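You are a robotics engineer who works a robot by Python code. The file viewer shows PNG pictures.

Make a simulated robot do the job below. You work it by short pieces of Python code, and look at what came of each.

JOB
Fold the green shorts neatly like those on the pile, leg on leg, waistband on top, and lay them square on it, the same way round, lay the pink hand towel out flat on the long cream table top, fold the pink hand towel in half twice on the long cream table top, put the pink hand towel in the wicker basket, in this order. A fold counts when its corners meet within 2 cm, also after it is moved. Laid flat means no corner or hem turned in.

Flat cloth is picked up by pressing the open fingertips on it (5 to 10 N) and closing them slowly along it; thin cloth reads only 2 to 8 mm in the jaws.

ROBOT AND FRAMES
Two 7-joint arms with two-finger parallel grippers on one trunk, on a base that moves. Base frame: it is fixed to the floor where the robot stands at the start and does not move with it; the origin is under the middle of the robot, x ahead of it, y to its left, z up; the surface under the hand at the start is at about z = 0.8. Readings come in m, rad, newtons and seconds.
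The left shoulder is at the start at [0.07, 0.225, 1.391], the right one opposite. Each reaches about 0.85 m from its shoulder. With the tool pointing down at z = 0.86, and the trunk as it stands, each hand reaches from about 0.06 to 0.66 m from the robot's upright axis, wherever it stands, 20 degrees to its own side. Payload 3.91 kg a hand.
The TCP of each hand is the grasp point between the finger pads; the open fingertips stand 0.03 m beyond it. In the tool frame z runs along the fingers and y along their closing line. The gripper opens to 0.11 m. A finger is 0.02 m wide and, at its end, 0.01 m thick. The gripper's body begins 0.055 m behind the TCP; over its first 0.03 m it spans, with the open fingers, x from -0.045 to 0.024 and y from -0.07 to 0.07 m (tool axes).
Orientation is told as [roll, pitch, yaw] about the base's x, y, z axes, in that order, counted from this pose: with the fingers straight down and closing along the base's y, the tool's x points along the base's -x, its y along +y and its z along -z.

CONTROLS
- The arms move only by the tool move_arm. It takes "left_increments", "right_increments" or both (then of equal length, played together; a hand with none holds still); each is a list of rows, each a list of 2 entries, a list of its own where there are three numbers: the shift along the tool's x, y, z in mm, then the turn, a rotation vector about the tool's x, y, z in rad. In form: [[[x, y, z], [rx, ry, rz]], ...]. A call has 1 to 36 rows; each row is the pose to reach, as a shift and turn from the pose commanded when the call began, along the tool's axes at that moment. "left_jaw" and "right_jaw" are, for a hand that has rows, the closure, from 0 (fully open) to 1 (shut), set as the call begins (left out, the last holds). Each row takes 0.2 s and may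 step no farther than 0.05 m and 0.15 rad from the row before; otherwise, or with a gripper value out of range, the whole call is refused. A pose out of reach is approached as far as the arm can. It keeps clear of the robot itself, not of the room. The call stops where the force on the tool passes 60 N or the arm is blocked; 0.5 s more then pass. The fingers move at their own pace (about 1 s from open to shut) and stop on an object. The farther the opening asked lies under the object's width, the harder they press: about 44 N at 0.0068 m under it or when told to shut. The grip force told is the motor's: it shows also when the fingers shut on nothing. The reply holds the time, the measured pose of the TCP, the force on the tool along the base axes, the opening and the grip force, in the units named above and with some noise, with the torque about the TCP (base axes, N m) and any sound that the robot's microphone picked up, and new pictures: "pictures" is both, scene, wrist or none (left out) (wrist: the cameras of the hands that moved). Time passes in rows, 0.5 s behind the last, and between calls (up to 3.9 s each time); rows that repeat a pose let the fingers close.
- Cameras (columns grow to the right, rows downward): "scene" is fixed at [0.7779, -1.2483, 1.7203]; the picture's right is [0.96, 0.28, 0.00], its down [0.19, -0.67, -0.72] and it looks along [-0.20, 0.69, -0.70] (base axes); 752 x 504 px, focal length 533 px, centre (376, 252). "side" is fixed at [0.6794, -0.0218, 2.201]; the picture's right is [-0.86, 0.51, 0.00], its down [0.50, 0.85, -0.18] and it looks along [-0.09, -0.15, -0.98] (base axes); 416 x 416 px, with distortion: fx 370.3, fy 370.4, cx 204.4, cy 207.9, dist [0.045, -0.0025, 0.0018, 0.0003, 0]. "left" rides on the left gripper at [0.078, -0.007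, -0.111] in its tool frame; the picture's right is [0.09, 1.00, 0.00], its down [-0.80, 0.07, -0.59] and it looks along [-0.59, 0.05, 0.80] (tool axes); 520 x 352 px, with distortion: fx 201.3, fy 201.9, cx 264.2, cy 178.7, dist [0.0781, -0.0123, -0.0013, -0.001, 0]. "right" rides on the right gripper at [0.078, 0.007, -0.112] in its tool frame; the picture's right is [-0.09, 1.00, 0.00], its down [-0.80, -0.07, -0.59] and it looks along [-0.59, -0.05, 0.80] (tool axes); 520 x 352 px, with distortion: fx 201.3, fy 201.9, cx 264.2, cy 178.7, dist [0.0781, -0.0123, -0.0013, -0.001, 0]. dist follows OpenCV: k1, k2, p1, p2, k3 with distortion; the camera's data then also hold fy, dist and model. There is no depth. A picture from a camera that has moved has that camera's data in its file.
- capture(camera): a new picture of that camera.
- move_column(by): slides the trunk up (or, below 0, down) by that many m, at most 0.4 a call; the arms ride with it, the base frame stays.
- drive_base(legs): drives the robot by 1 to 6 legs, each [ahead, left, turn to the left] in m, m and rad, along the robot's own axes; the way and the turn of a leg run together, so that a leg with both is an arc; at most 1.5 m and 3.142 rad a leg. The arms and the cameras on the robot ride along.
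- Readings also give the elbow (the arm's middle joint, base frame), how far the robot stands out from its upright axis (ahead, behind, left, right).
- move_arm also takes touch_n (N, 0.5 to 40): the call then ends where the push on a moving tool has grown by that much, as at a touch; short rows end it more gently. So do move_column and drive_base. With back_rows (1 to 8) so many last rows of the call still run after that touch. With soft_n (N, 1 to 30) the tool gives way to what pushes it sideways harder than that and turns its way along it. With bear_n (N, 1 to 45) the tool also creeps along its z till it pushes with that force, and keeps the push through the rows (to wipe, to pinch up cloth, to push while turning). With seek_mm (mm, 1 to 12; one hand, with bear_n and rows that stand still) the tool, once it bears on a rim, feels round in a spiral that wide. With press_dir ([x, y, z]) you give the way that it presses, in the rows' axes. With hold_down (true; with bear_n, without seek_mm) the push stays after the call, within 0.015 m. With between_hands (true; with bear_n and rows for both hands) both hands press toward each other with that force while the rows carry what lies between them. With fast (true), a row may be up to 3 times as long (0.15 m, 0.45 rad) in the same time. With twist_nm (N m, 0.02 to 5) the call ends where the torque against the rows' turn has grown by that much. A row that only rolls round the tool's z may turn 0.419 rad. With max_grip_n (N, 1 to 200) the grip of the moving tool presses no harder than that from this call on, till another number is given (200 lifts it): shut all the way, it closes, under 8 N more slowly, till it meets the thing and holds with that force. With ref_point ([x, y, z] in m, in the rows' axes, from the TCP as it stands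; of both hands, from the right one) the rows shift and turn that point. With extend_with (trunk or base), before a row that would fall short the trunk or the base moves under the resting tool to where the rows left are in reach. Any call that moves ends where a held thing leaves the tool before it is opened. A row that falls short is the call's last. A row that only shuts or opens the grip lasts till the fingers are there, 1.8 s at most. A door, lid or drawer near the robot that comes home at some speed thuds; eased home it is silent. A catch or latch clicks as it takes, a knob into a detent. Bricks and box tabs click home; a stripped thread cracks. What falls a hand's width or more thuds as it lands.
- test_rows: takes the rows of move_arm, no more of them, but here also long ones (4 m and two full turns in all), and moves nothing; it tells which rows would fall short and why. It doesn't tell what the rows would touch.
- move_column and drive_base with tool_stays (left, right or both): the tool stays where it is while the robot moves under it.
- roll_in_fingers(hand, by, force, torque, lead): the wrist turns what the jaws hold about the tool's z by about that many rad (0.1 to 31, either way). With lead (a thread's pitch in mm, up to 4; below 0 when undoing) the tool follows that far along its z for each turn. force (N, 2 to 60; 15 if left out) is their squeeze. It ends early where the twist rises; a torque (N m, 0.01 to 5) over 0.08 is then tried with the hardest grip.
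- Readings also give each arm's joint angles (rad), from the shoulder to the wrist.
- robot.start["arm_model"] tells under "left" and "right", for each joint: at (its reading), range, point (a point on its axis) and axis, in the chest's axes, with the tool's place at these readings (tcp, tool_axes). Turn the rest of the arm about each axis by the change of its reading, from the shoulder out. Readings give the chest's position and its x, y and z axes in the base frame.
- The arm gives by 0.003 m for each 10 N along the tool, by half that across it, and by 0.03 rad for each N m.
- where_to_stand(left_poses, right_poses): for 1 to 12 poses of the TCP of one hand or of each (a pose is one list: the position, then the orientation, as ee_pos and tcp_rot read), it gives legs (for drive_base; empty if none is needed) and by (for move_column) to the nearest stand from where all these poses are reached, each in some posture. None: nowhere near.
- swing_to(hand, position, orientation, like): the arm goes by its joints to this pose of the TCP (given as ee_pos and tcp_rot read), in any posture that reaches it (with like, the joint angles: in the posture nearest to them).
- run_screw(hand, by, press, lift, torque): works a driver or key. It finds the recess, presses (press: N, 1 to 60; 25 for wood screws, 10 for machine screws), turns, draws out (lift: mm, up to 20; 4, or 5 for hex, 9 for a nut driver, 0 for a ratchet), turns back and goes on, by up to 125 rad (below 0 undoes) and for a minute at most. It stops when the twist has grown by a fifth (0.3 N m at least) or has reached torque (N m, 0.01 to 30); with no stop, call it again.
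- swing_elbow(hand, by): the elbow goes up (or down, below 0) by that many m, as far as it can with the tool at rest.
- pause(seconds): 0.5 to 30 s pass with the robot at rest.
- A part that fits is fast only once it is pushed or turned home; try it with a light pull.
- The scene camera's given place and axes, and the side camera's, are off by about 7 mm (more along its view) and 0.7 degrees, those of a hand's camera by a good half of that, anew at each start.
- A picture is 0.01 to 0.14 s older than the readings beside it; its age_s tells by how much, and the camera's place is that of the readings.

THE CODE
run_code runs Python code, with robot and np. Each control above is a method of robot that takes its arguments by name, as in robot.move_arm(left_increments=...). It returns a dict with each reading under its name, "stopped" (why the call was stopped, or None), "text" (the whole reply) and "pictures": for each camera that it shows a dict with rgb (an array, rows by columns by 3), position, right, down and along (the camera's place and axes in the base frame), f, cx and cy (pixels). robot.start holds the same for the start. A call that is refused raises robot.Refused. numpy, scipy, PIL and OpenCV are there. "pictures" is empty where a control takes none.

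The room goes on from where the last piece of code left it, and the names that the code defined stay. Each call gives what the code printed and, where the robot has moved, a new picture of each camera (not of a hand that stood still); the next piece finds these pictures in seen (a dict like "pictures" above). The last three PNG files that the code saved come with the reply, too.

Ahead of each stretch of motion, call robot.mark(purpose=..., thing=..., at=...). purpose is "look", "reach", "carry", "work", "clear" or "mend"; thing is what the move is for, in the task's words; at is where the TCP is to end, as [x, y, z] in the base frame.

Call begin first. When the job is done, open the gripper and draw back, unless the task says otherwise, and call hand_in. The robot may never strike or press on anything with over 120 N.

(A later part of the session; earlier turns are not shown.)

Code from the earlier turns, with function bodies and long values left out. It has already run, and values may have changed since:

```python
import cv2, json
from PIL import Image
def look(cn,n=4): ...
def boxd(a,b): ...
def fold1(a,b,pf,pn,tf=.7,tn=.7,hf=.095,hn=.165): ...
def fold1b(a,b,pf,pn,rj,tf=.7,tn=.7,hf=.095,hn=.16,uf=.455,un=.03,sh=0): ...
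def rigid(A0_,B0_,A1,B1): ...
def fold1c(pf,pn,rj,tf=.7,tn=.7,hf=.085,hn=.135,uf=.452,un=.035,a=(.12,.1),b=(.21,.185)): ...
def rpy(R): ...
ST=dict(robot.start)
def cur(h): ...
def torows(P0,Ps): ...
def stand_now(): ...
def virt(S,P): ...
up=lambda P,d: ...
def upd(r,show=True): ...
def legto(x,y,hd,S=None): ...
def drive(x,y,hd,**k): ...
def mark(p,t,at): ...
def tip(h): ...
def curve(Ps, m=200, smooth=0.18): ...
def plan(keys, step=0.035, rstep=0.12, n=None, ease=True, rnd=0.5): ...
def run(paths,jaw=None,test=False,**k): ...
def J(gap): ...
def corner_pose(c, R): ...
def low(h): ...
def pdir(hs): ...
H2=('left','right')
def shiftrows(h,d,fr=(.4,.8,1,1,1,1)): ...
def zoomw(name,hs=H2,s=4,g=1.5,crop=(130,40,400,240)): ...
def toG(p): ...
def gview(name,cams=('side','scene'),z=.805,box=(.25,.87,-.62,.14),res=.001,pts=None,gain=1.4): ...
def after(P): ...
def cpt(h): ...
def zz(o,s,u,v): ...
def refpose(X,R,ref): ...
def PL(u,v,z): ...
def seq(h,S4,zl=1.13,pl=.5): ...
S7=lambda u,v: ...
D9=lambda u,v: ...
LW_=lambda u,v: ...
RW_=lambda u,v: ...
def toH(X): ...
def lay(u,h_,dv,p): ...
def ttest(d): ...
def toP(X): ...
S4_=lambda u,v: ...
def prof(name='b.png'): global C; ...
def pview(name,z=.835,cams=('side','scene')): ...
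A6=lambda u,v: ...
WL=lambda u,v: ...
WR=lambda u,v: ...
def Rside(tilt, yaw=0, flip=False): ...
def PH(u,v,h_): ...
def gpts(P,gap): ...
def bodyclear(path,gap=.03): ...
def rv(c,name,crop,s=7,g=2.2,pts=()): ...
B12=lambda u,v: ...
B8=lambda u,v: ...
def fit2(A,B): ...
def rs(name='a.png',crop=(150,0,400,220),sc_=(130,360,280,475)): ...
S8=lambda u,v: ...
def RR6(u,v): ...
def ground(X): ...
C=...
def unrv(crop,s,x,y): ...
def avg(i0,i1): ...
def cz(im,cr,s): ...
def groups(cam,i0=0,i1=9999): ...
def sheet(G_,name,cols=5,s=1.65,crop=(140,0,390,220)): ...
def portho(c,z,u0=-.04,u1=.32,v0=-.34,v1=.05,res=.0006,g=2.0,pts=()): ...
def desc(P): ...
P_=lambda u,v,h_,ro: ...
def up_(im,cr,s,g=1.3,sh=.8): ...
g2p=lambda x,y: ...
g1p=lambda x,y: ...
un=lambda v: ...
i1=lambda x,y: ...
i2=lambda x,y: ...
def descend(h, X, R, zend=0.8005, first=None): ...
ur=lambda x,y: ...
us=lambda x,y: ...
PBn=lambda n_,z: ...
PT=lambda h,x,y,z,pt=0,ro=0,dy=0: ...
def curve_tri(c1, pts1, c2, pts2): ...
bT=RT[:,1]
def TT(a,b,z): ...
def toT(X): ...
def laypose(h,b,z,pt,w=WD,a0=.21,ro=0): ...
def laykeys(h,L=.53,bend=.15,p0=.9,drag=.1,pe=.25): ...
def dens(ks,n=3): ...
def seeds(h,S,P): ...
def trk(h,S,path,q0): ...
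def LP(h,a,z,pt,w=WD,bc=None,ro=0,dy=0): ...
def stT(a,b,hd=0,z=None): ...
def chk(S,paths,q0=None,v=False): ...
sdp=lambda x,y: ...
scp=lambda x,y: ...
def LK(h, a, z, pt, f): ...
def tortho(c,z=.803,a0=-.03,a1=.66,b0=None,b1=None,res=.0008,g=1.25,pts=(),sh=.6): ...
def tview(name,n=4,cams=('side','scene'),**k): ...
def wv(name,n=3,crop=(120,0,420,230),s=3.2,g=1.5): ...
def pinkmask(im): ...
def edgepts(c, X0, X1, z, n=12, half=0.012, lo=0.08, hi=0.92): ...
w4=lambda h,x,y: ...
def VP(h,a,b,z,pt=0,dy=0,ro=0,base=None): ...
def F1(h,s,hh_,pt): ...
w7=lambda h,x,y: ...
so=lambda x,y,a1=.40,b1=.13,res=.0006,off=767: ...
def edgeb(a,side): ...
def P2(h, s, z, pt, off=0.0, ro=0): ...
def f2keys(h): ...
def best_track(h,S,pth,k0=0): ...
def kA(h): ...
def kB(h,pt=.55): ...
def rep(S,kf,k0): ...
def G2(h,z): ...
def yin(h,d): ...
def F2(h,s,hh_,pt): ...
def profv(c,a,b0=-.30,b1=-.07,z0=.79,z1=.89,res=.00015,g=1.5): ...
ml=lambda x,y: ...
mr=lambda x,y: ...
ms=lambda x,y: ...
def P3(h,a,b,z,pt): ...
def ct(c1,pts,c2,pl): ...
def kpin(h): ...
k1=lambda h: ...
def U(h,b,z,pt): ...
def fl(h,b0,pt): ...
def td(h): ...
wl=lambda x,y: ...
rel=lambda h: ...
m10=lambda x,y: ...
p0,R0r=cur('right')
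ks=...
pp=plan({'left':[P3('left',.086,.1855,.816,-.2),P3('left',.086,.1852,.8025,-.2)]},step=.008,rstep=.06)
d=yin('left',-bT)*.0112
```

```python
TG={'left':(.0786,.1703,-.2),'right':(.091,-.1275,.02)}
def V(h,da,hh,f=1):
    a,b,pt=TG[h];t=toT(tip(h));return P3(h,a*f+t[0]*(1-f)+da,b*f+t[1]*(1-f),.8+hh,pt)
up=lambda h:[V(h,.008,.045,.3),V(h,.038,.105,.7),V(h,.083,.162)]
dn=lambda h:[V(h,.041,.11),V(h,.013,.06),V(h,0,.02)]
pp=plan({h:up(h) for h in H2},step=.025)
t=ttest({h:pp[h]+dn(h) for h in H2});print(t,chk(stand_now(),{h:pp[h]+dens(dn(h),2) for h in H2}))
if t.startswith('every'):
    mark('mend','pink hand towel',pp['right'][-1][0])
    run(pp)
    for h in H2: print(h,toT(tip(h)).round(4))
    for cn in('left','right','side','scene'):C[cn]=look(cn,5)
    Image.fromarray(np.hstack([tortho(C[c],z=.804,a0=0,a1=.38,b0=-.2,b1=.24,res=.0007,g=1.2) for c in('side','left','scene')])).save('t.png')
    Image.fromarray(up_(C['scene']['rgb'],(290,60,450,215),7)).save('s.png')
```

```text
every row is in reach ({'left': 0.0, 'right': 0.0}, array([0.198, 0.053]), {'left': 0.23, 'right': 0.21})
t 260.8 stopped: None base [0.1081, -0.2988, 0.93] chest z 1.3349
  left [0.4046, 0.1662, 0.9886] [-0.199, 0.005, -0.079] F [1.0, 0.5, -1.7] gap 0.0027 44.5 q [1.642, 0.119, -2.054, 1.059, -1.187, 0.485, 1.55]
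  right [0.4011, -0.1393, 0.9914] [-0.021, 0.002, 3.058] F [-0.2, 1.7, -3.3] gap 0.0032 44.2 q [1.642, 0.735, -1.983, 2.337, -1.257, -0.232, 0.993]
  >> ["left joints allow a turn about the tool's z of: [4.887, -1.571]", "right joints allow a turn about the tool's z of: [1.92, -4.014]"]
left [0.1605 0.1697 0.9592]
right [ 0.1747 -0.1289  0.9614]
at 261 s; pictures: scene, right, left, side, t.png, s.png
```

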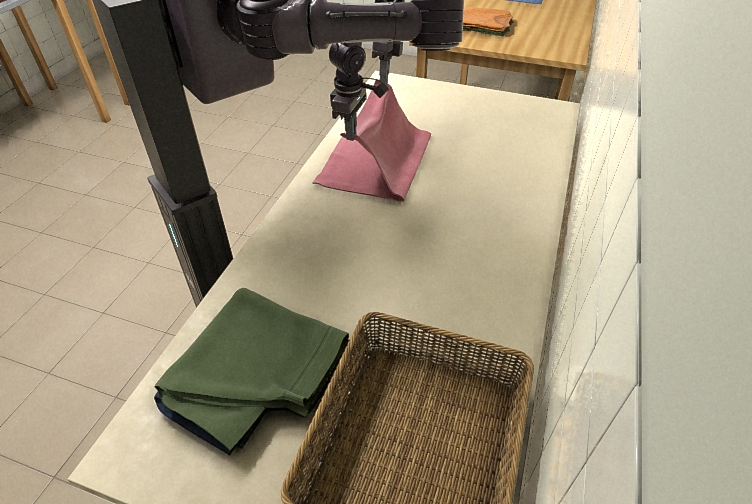

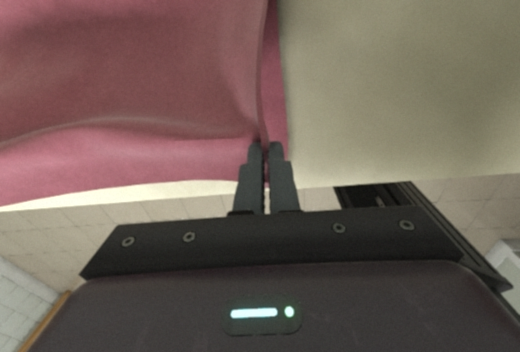

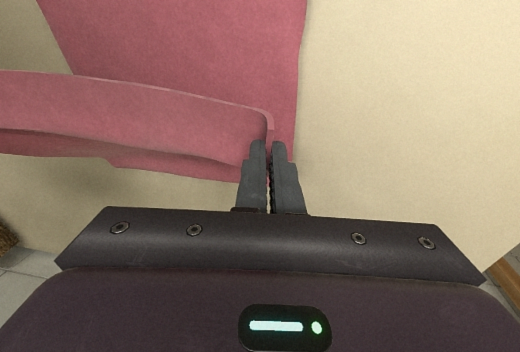

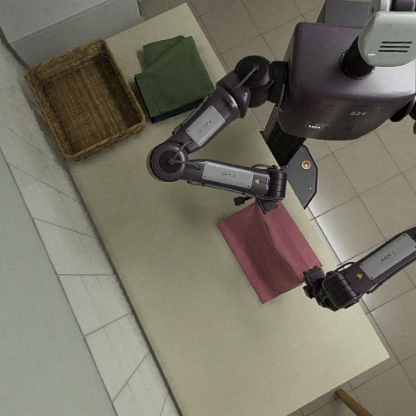

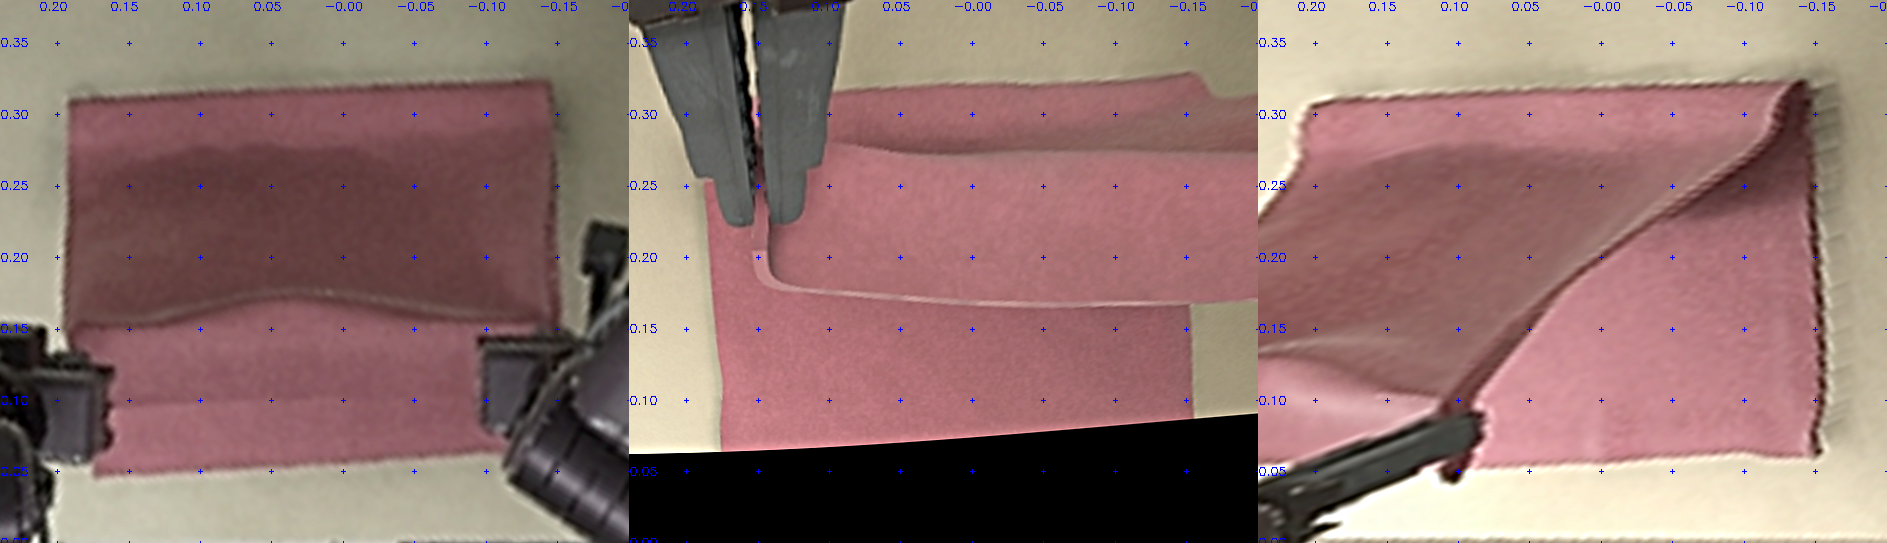

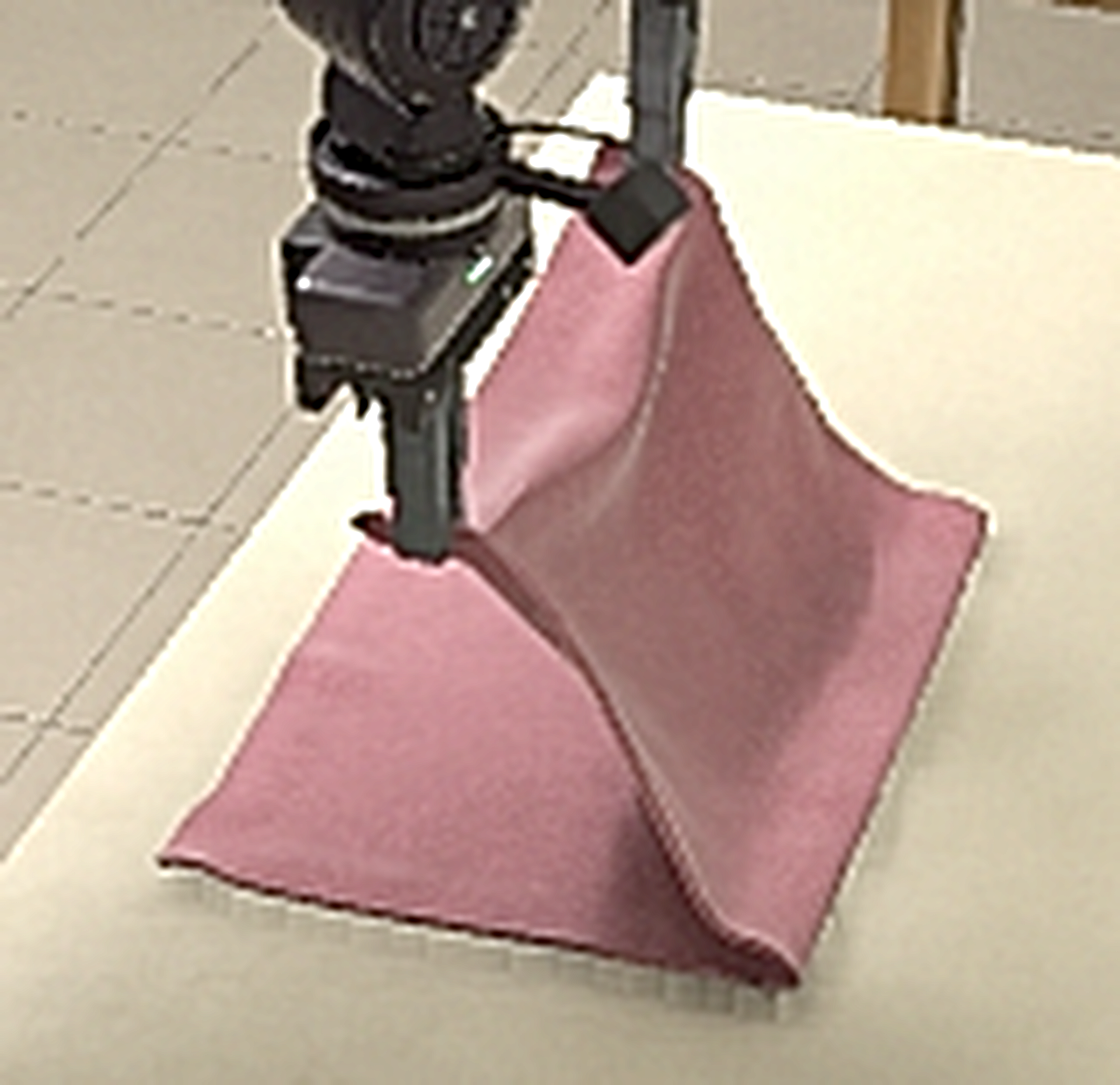

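```python
S0=C['side']
pp=plan({'left':[V('left',.066,.158),V('left',.05,.14)],'right':[V('right',.078,.158),V('right',.061,.138)]},step=.012)
mark('mend','pink hand towel',pp['right'][-1][0])
run(pp)
for h in H2: print(h,toT(tip(h)).round(4))
for cn in('left','right','side','scene'):C[cn]=look(cn,5)
Image.fromarray(np.hstack([tortho(c,z=.804,a0=0.02,a1=.36,b0=-.2,b1=.24,res=.00048,g=1.2) for c in(S0,C['side'])])).save('t.png')
Image.fromarray(up_(C['scene']['rgb'],(290,60,450,215),6)).save('s.png')
```

```text
t 262.6 stopped: None base [0.1081, -0.2988, 0.93] chest z 1.3349
  left [0.3723, 0.1678, 0.9694] [-0.197, -0.003, -0.079] F [2.2, 1.5, -0.9] gap 0.0027 44.0 q [1.62, 0.239, -2.04, 1.203, -1.15, 0.396, 1.567]
  right [0.3774, -0.1362, 0.9683] [-0.021, 0.002, 3.056] F [3.4, 1.0, -1.7] gap 0.0032 44.3 q [1.567, 0.634, -2.0, 2.297, -1.232, -0.307, 1.051]
  >> ["left joints allow a turn about the tool's z of: [4.887, -1.571]", "right joints allow a turn about the tool's z of: [1.92, -4.189]"]
left [0.1284 0.1695 0.94  ]
right [ 0.1509 -0.1272  0.9383]
at 263 s; pictures: scene, right, left, side, t.png, s.png
```

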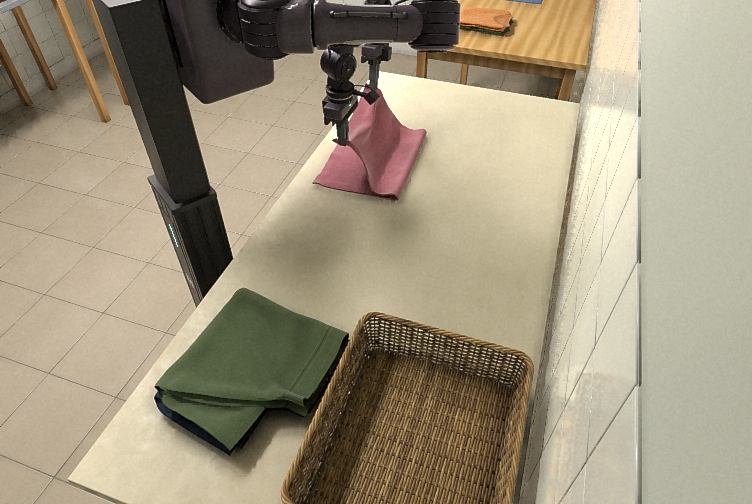

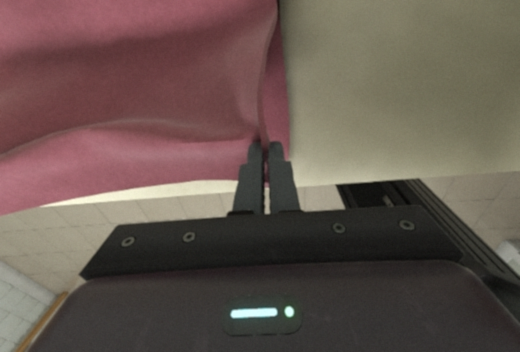

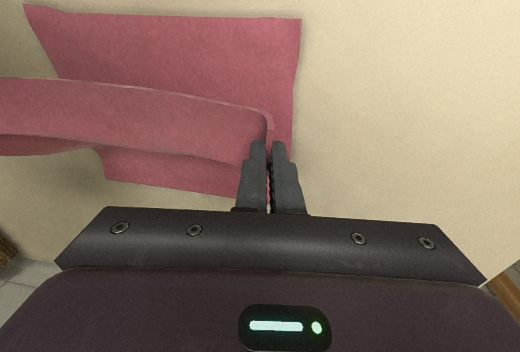

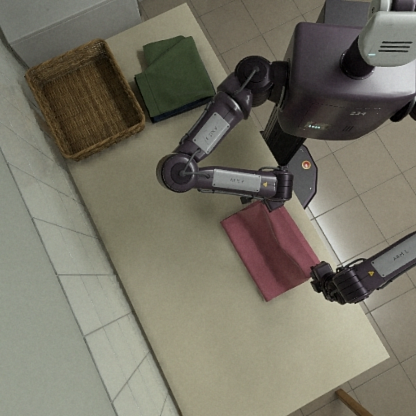

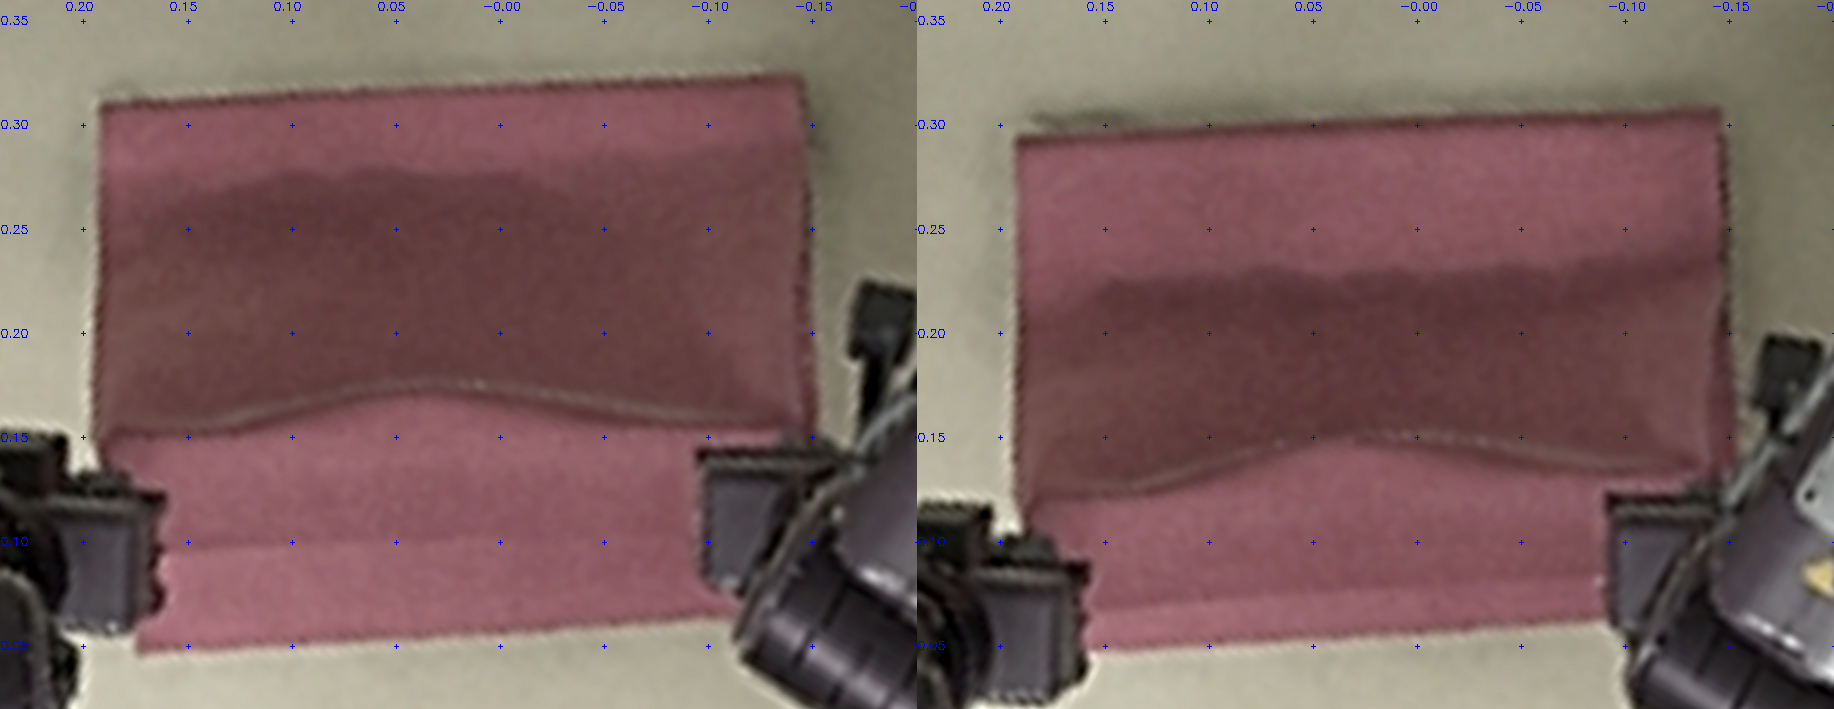

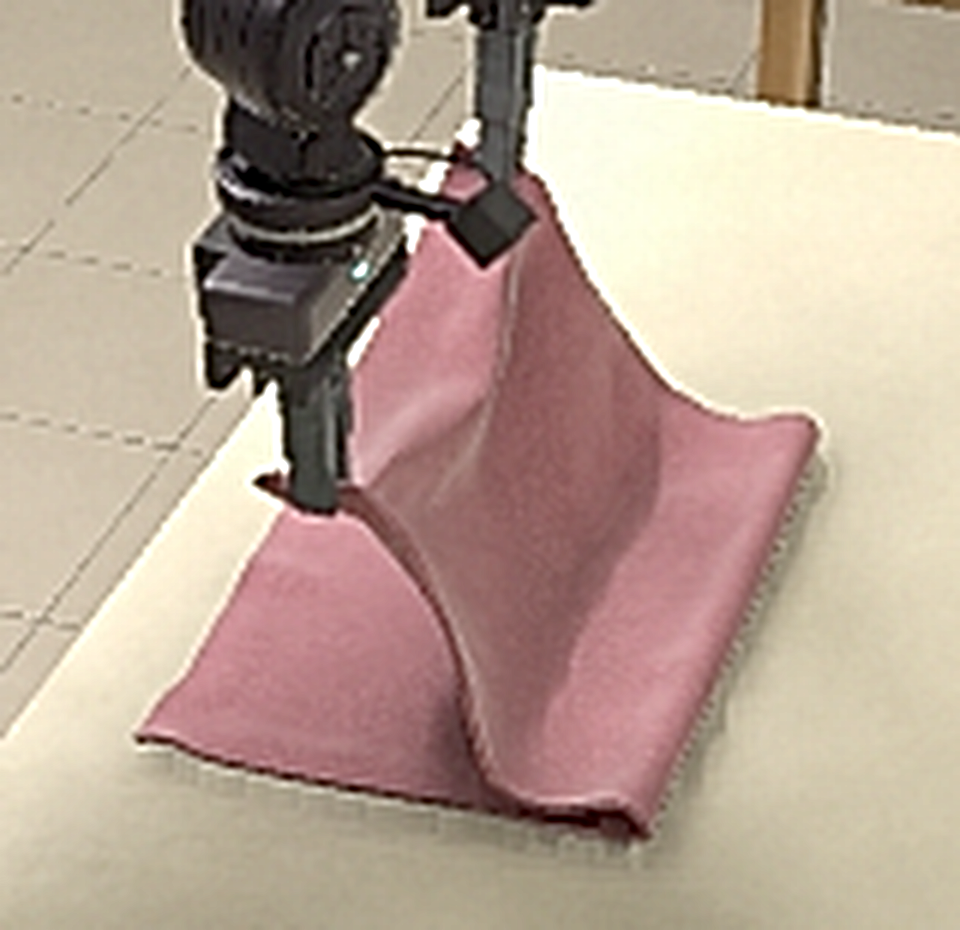

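```python
TG={'left':(.084,.1697,-.2),'right':(.089,-.1275,.02)}
ks=lambda h:[V(h,.10,.178),V(h,.165,.205),V(h,.165,.20),V(h,.125,.178),V(h,.095,.152)]
pp=plan({h:ks(h) for h in H2},step=.022,rnd=.3)
t=ttest(pp);print(t,len(pp['left']),chk(stand_now(),pp))
if t.startswith('every'):
    mark('mend','pink hand towel',pp['right'][-1][0])
    run(pp)
    for h in H2: print(h,toT(tip(h)).round(4))
    for cn in('side','scene'):C[cn]=look(cn,5)
    Image.fromarray(np.hstack([tortho(c,z=.804,a0=0.02,a1=.36,b0=-.2,b1=.24,res=.00048,g=1.2) for c in(S0,C['side'])])).save('t.png')
    Image.fromarray(up_(C['scene']['rgb'],(290,60,450,215),6)).save('s.png')
```

```text
every row is in reach 13 ({'left': 0.003, 'right': 0.0}, array([0.177, 0.058]), {'left': 0.04, 'right': 0.17})
t 266.1 stopped: None base [0.1082, -0.2988, 0.93] chest z 1.3367
  left [0.4233, 0.1655, 0.981] [-0.197, -0.002, -0.087] F [1.9, 0.3, 0.2] gap 0.0027 44.3 q [1.621, 0.033, -2.101, 0.946, -1.161, 0.536, 1.531]
  right [0.4109, -0.1383, 0.9809] [-0.021, -0.004, 3.061] F [2.6, -0.2, -0.7] gap 0.0032 43.9 q [1.623, 0.759, -2.009, 2.3, -1.223, -0.253, 0.922]
  >> ["left joints allow a turn about the tool's z of: [4.887, -1.745]", "right joints allow a turn about the tool's z of: [2.094, -4.014]"]
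left [0.1793 0.1701 0.9516]
right [ 0.1843 -0.1274  0.9509]
at 266 s; pictures: scene, right, left, side, t.png, s.png
```

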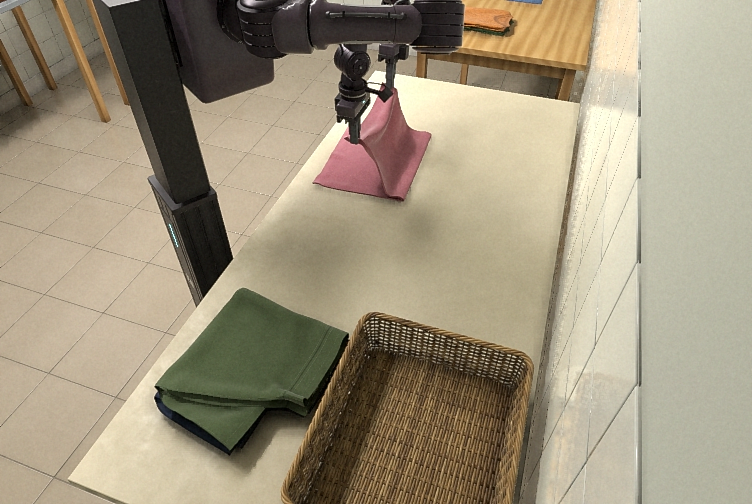

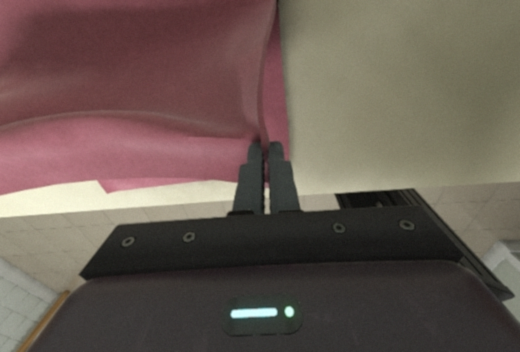

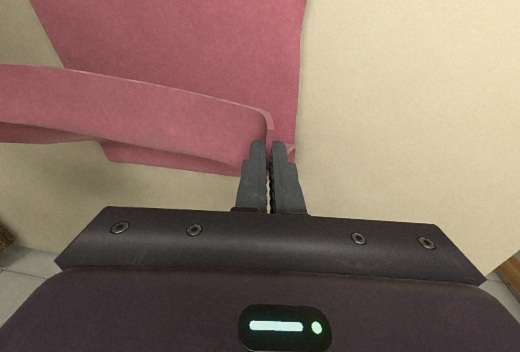

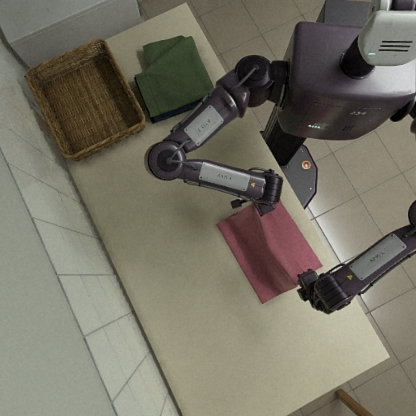

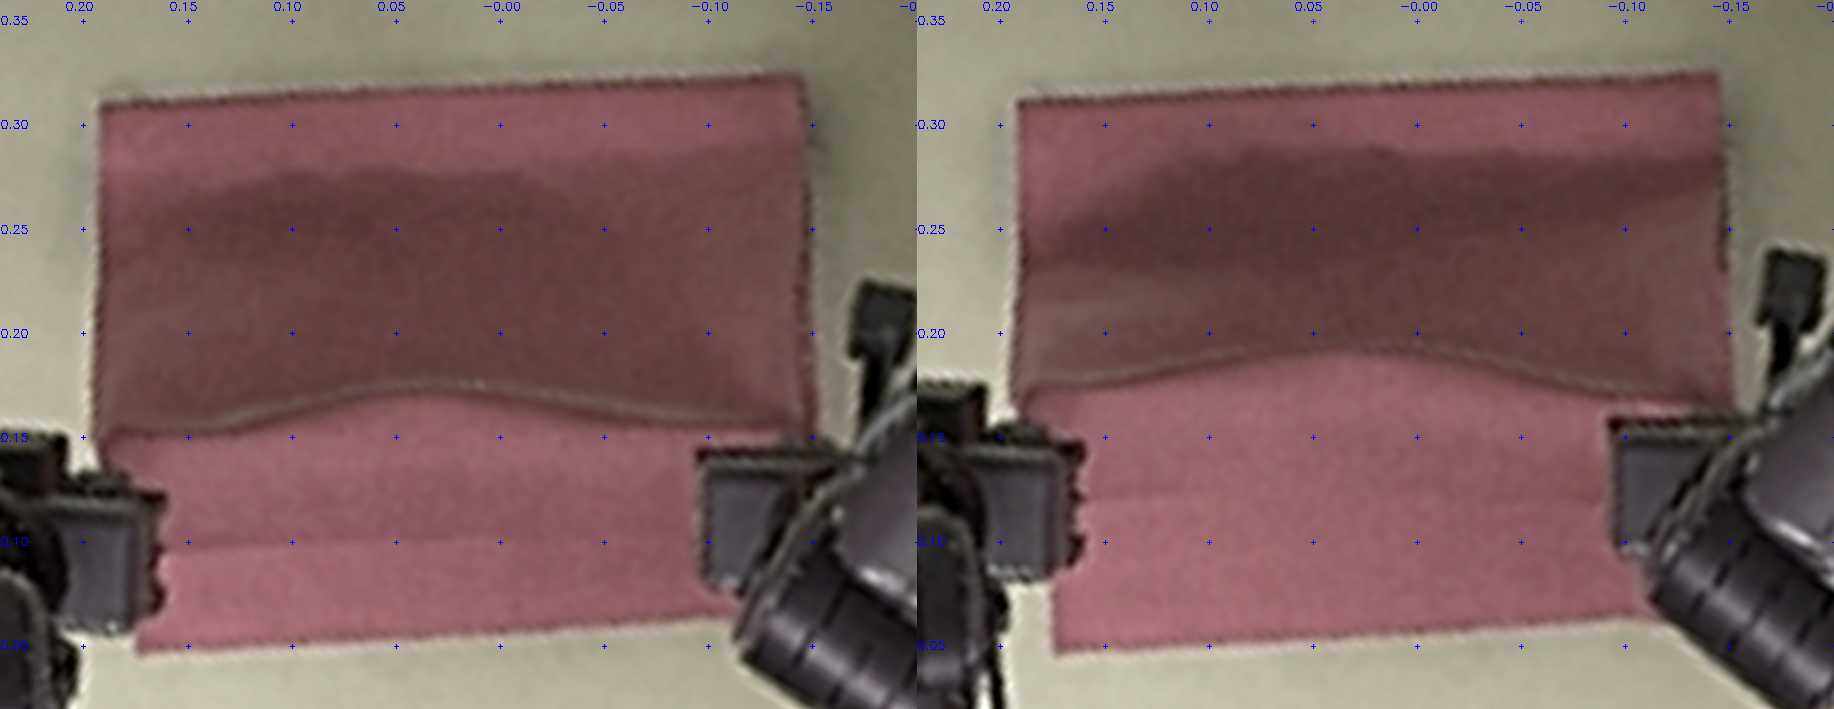

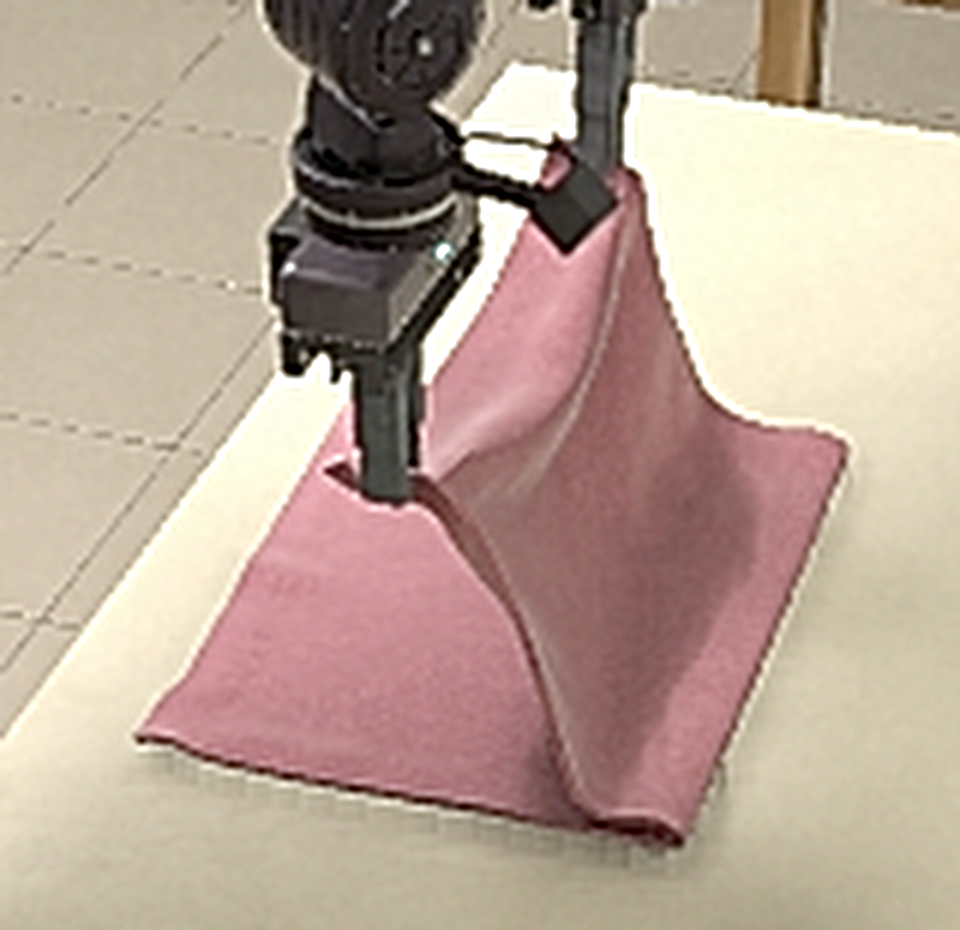

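```python
TG={'left':(.082,.1697,-.2),'right':(.089,-.1275,.02)}
pp=plan({h:[V(h,.055,.11),V(h,.022,.066),V(h,.001,.022)] for h in H2},step=.022)
mark('mend','pink hand towel',pp['right'][-1][0])
run(pp)
for h in H2: print(h,toT(tip(h)).round(4))
for cn in('left','right','side','scene'):C[cn]=look(cn,5)
Image.fromarray(np.hstack([tortho(C['side'],z=.806,a0=0.02,a1=.36,b0=-.2,b1=.24,res=.00048,g=1.2),cv2.resize(up_(C['scene']['rgb'],(290,90,450,215),6),(907,709))])).save('t.png')
Image.fromarray(np.hstack([up_(C['left']['rgb'],(60,50,340,230),4,1.4,.6),up_(C['right']['rgb'],(150,50,350,230),4,1.6,.6)])).save('w.png')
```

```text
t 269.2 stopped: None base [0.1081, -0.2988, 0.93] chest z 1.3365
  left [0.3271, 0.1702, 0.8529] [-0.202, 0.0, -0.079] F [1.6, 0.5, -1.6] gap 0.0027 43.5 q [1.417, 0.258, -2.157, 1.121, -0.948, 0.318, 1.515]
  right [0.3161, -0.133, 0.8531] [-0.019, -0.004, 3.061] F [2.5, 1.3, 0.9] gap 0.0032 44.4 q [1.267, 0.375, -2.128, 1.998, -1.038, -0.545, 0.988]
  >> ["left joints allow a turn about the tool's z of: [4.712, -1.745]", "right joints allow a turn about the tool's z of: [2.269, -4.189]"]
left [0.083  0.1692 0.8235]
right [ 0.0893 -0.1275  0.8231]
at 269 s; pictures: scene, right, left, side, t.png, w.png
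```

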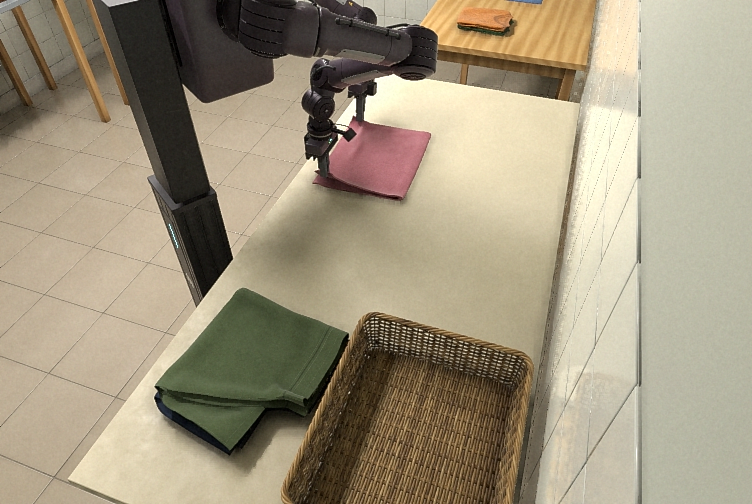

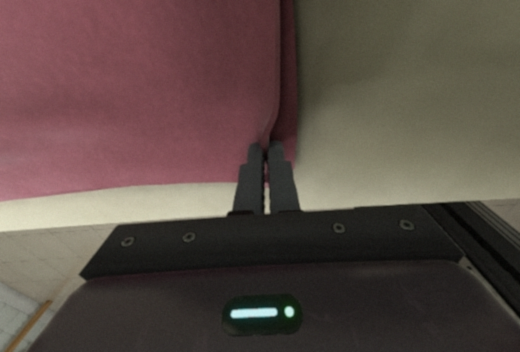

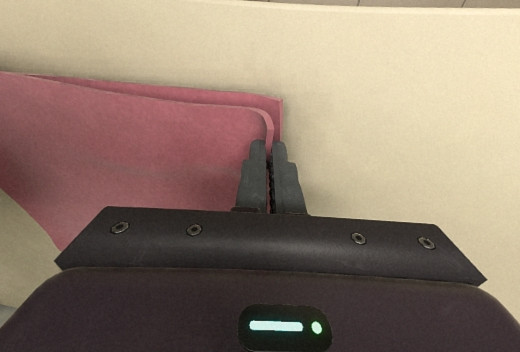

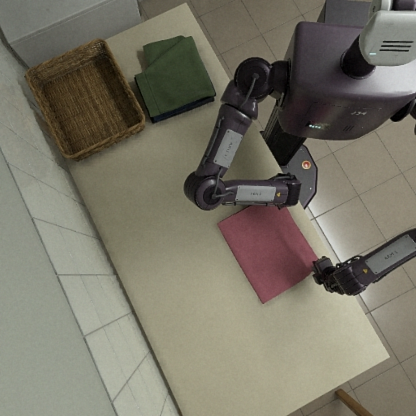

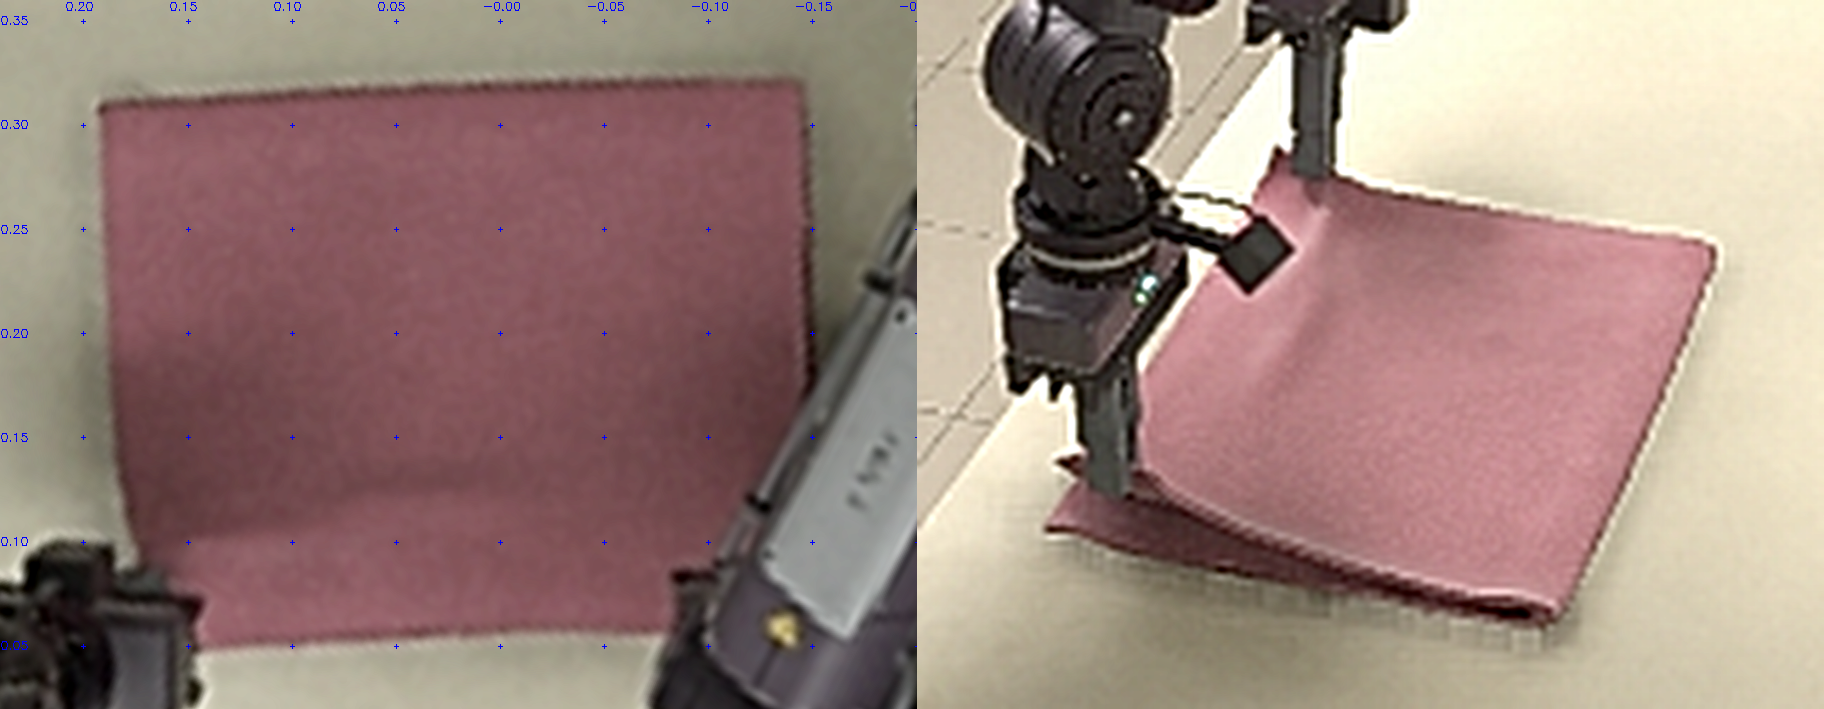

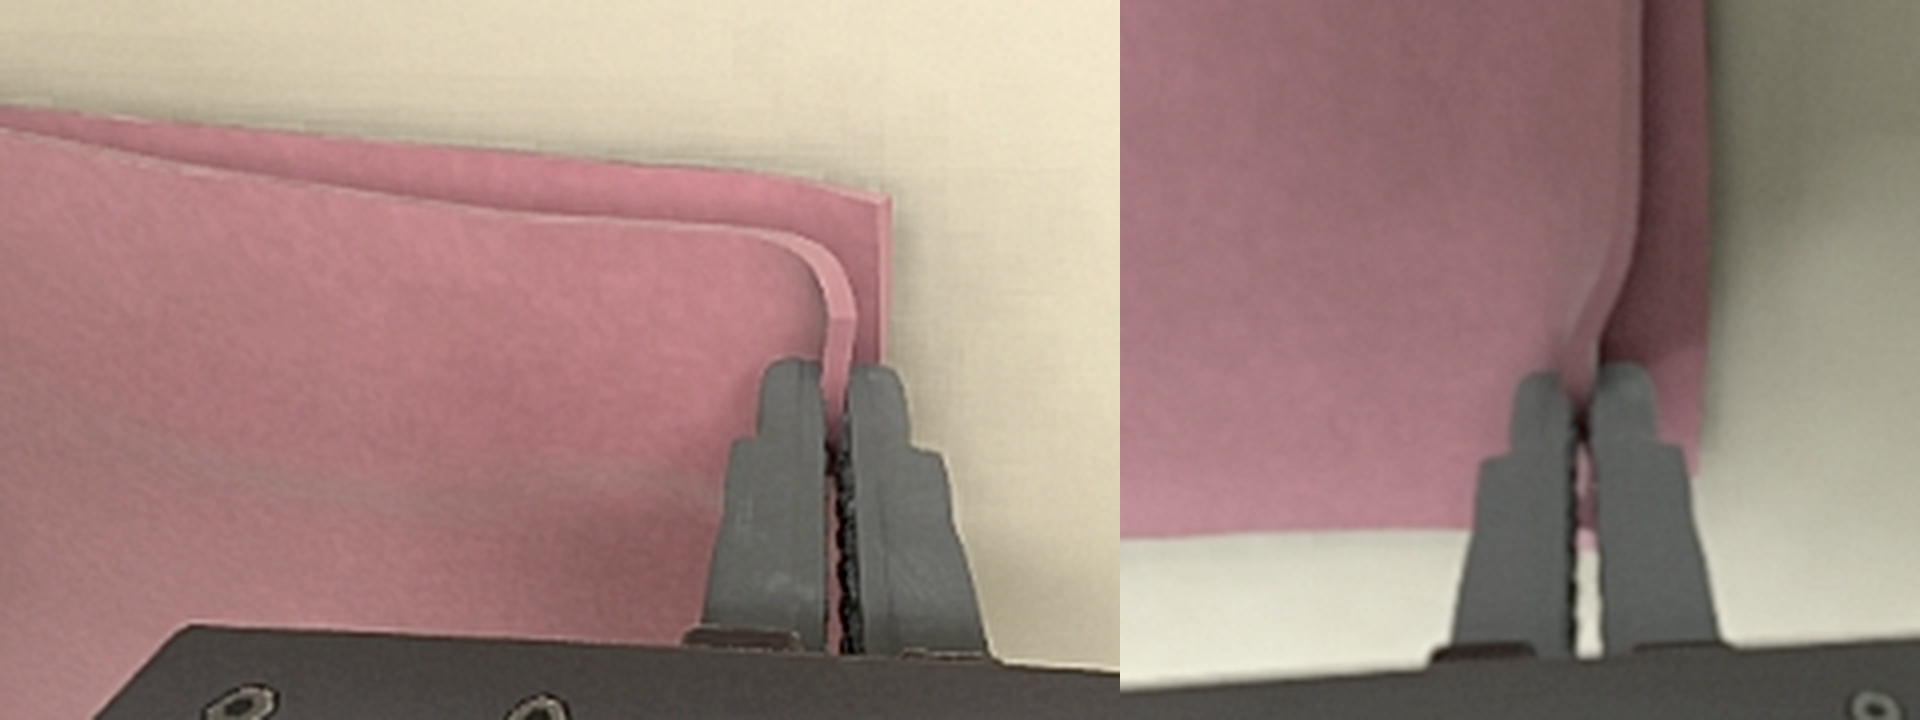

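```python
def Q(h,a,b,z,pt): return P3(h,a,b,z,pt)
pa={'left':[Q('left',.081,.170,.819,-.2),Q('left',.081,.172,.819,-.2),Q('left',.081,.174,.83,-.18),Q('left',.083,.168,.855,-.13),Q('left',.085,.155,.87,-.1)],
    'right':[Q('right',.088,-.1275,.819,.02),Q('right',.088,-.129,.819,.02),Q('right',.088,-.132,.83,.02),Q('right',.095,-.133,.855,.03),Q('right',.105,-.135,.87,.04)]}
mark('mend','pink hand towel',pa['right'][-1][0])
run(pa,jaw={h:J(.056) for h in H2})
for cn in('left','right','side','scene'):C[cn]=look(cn,6)
Image.fromarray(np.hstack([tortho(C['left'],z=.806,a0=0.03,a1=.17,b0=.1,b1=.22,res=.0002,g=1.2),tortho(C['right'],z=.806,a0=0.03,a1=.17,b0=-.2,b1=-.08,res=.0002,g=1.4)])).save('t.png')
Image.fromarray(np.hstack([tortho(C['side'],z=.806,a0=0.02,a1=.36,b0=-.2,b1=.24,res=.00048,g=1.2),cv2.resize(up_(C['scene']['rgb'],(290,90,450,215),6),(907,709))])).save('s.png')
```

```text
t 271.4 stopped: None base [0.1081, -0.2988, 0.93] chest z 1.3352
  left [0.3282, 0.1521, 0.8986] [-0.103, 0.0, -0.086] F [1.1, 1.5, -0.7] gap 0.0559 0.1 q [1.536, 0.323, -2.124, 1.381, -0.998, 0.168, 1.651]
  right [0.3318, -0.142, 0.8995] [-0.037, 0.002, 3.058] F [0.6, 1.5, -1.6] gap 0.0554 0.1 q [1.375, 0.461, -2.093, 2.166, -1.124, -0.517, 1.073]
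  >> ["left joints allow a turn about the tool's z of: [4.887, -1.571]", "right joints allow a turn about the tool's z of: [2.094, -4.363]"]
at 271 s; pictures: scene, right, left, side, t.png, s.png
```

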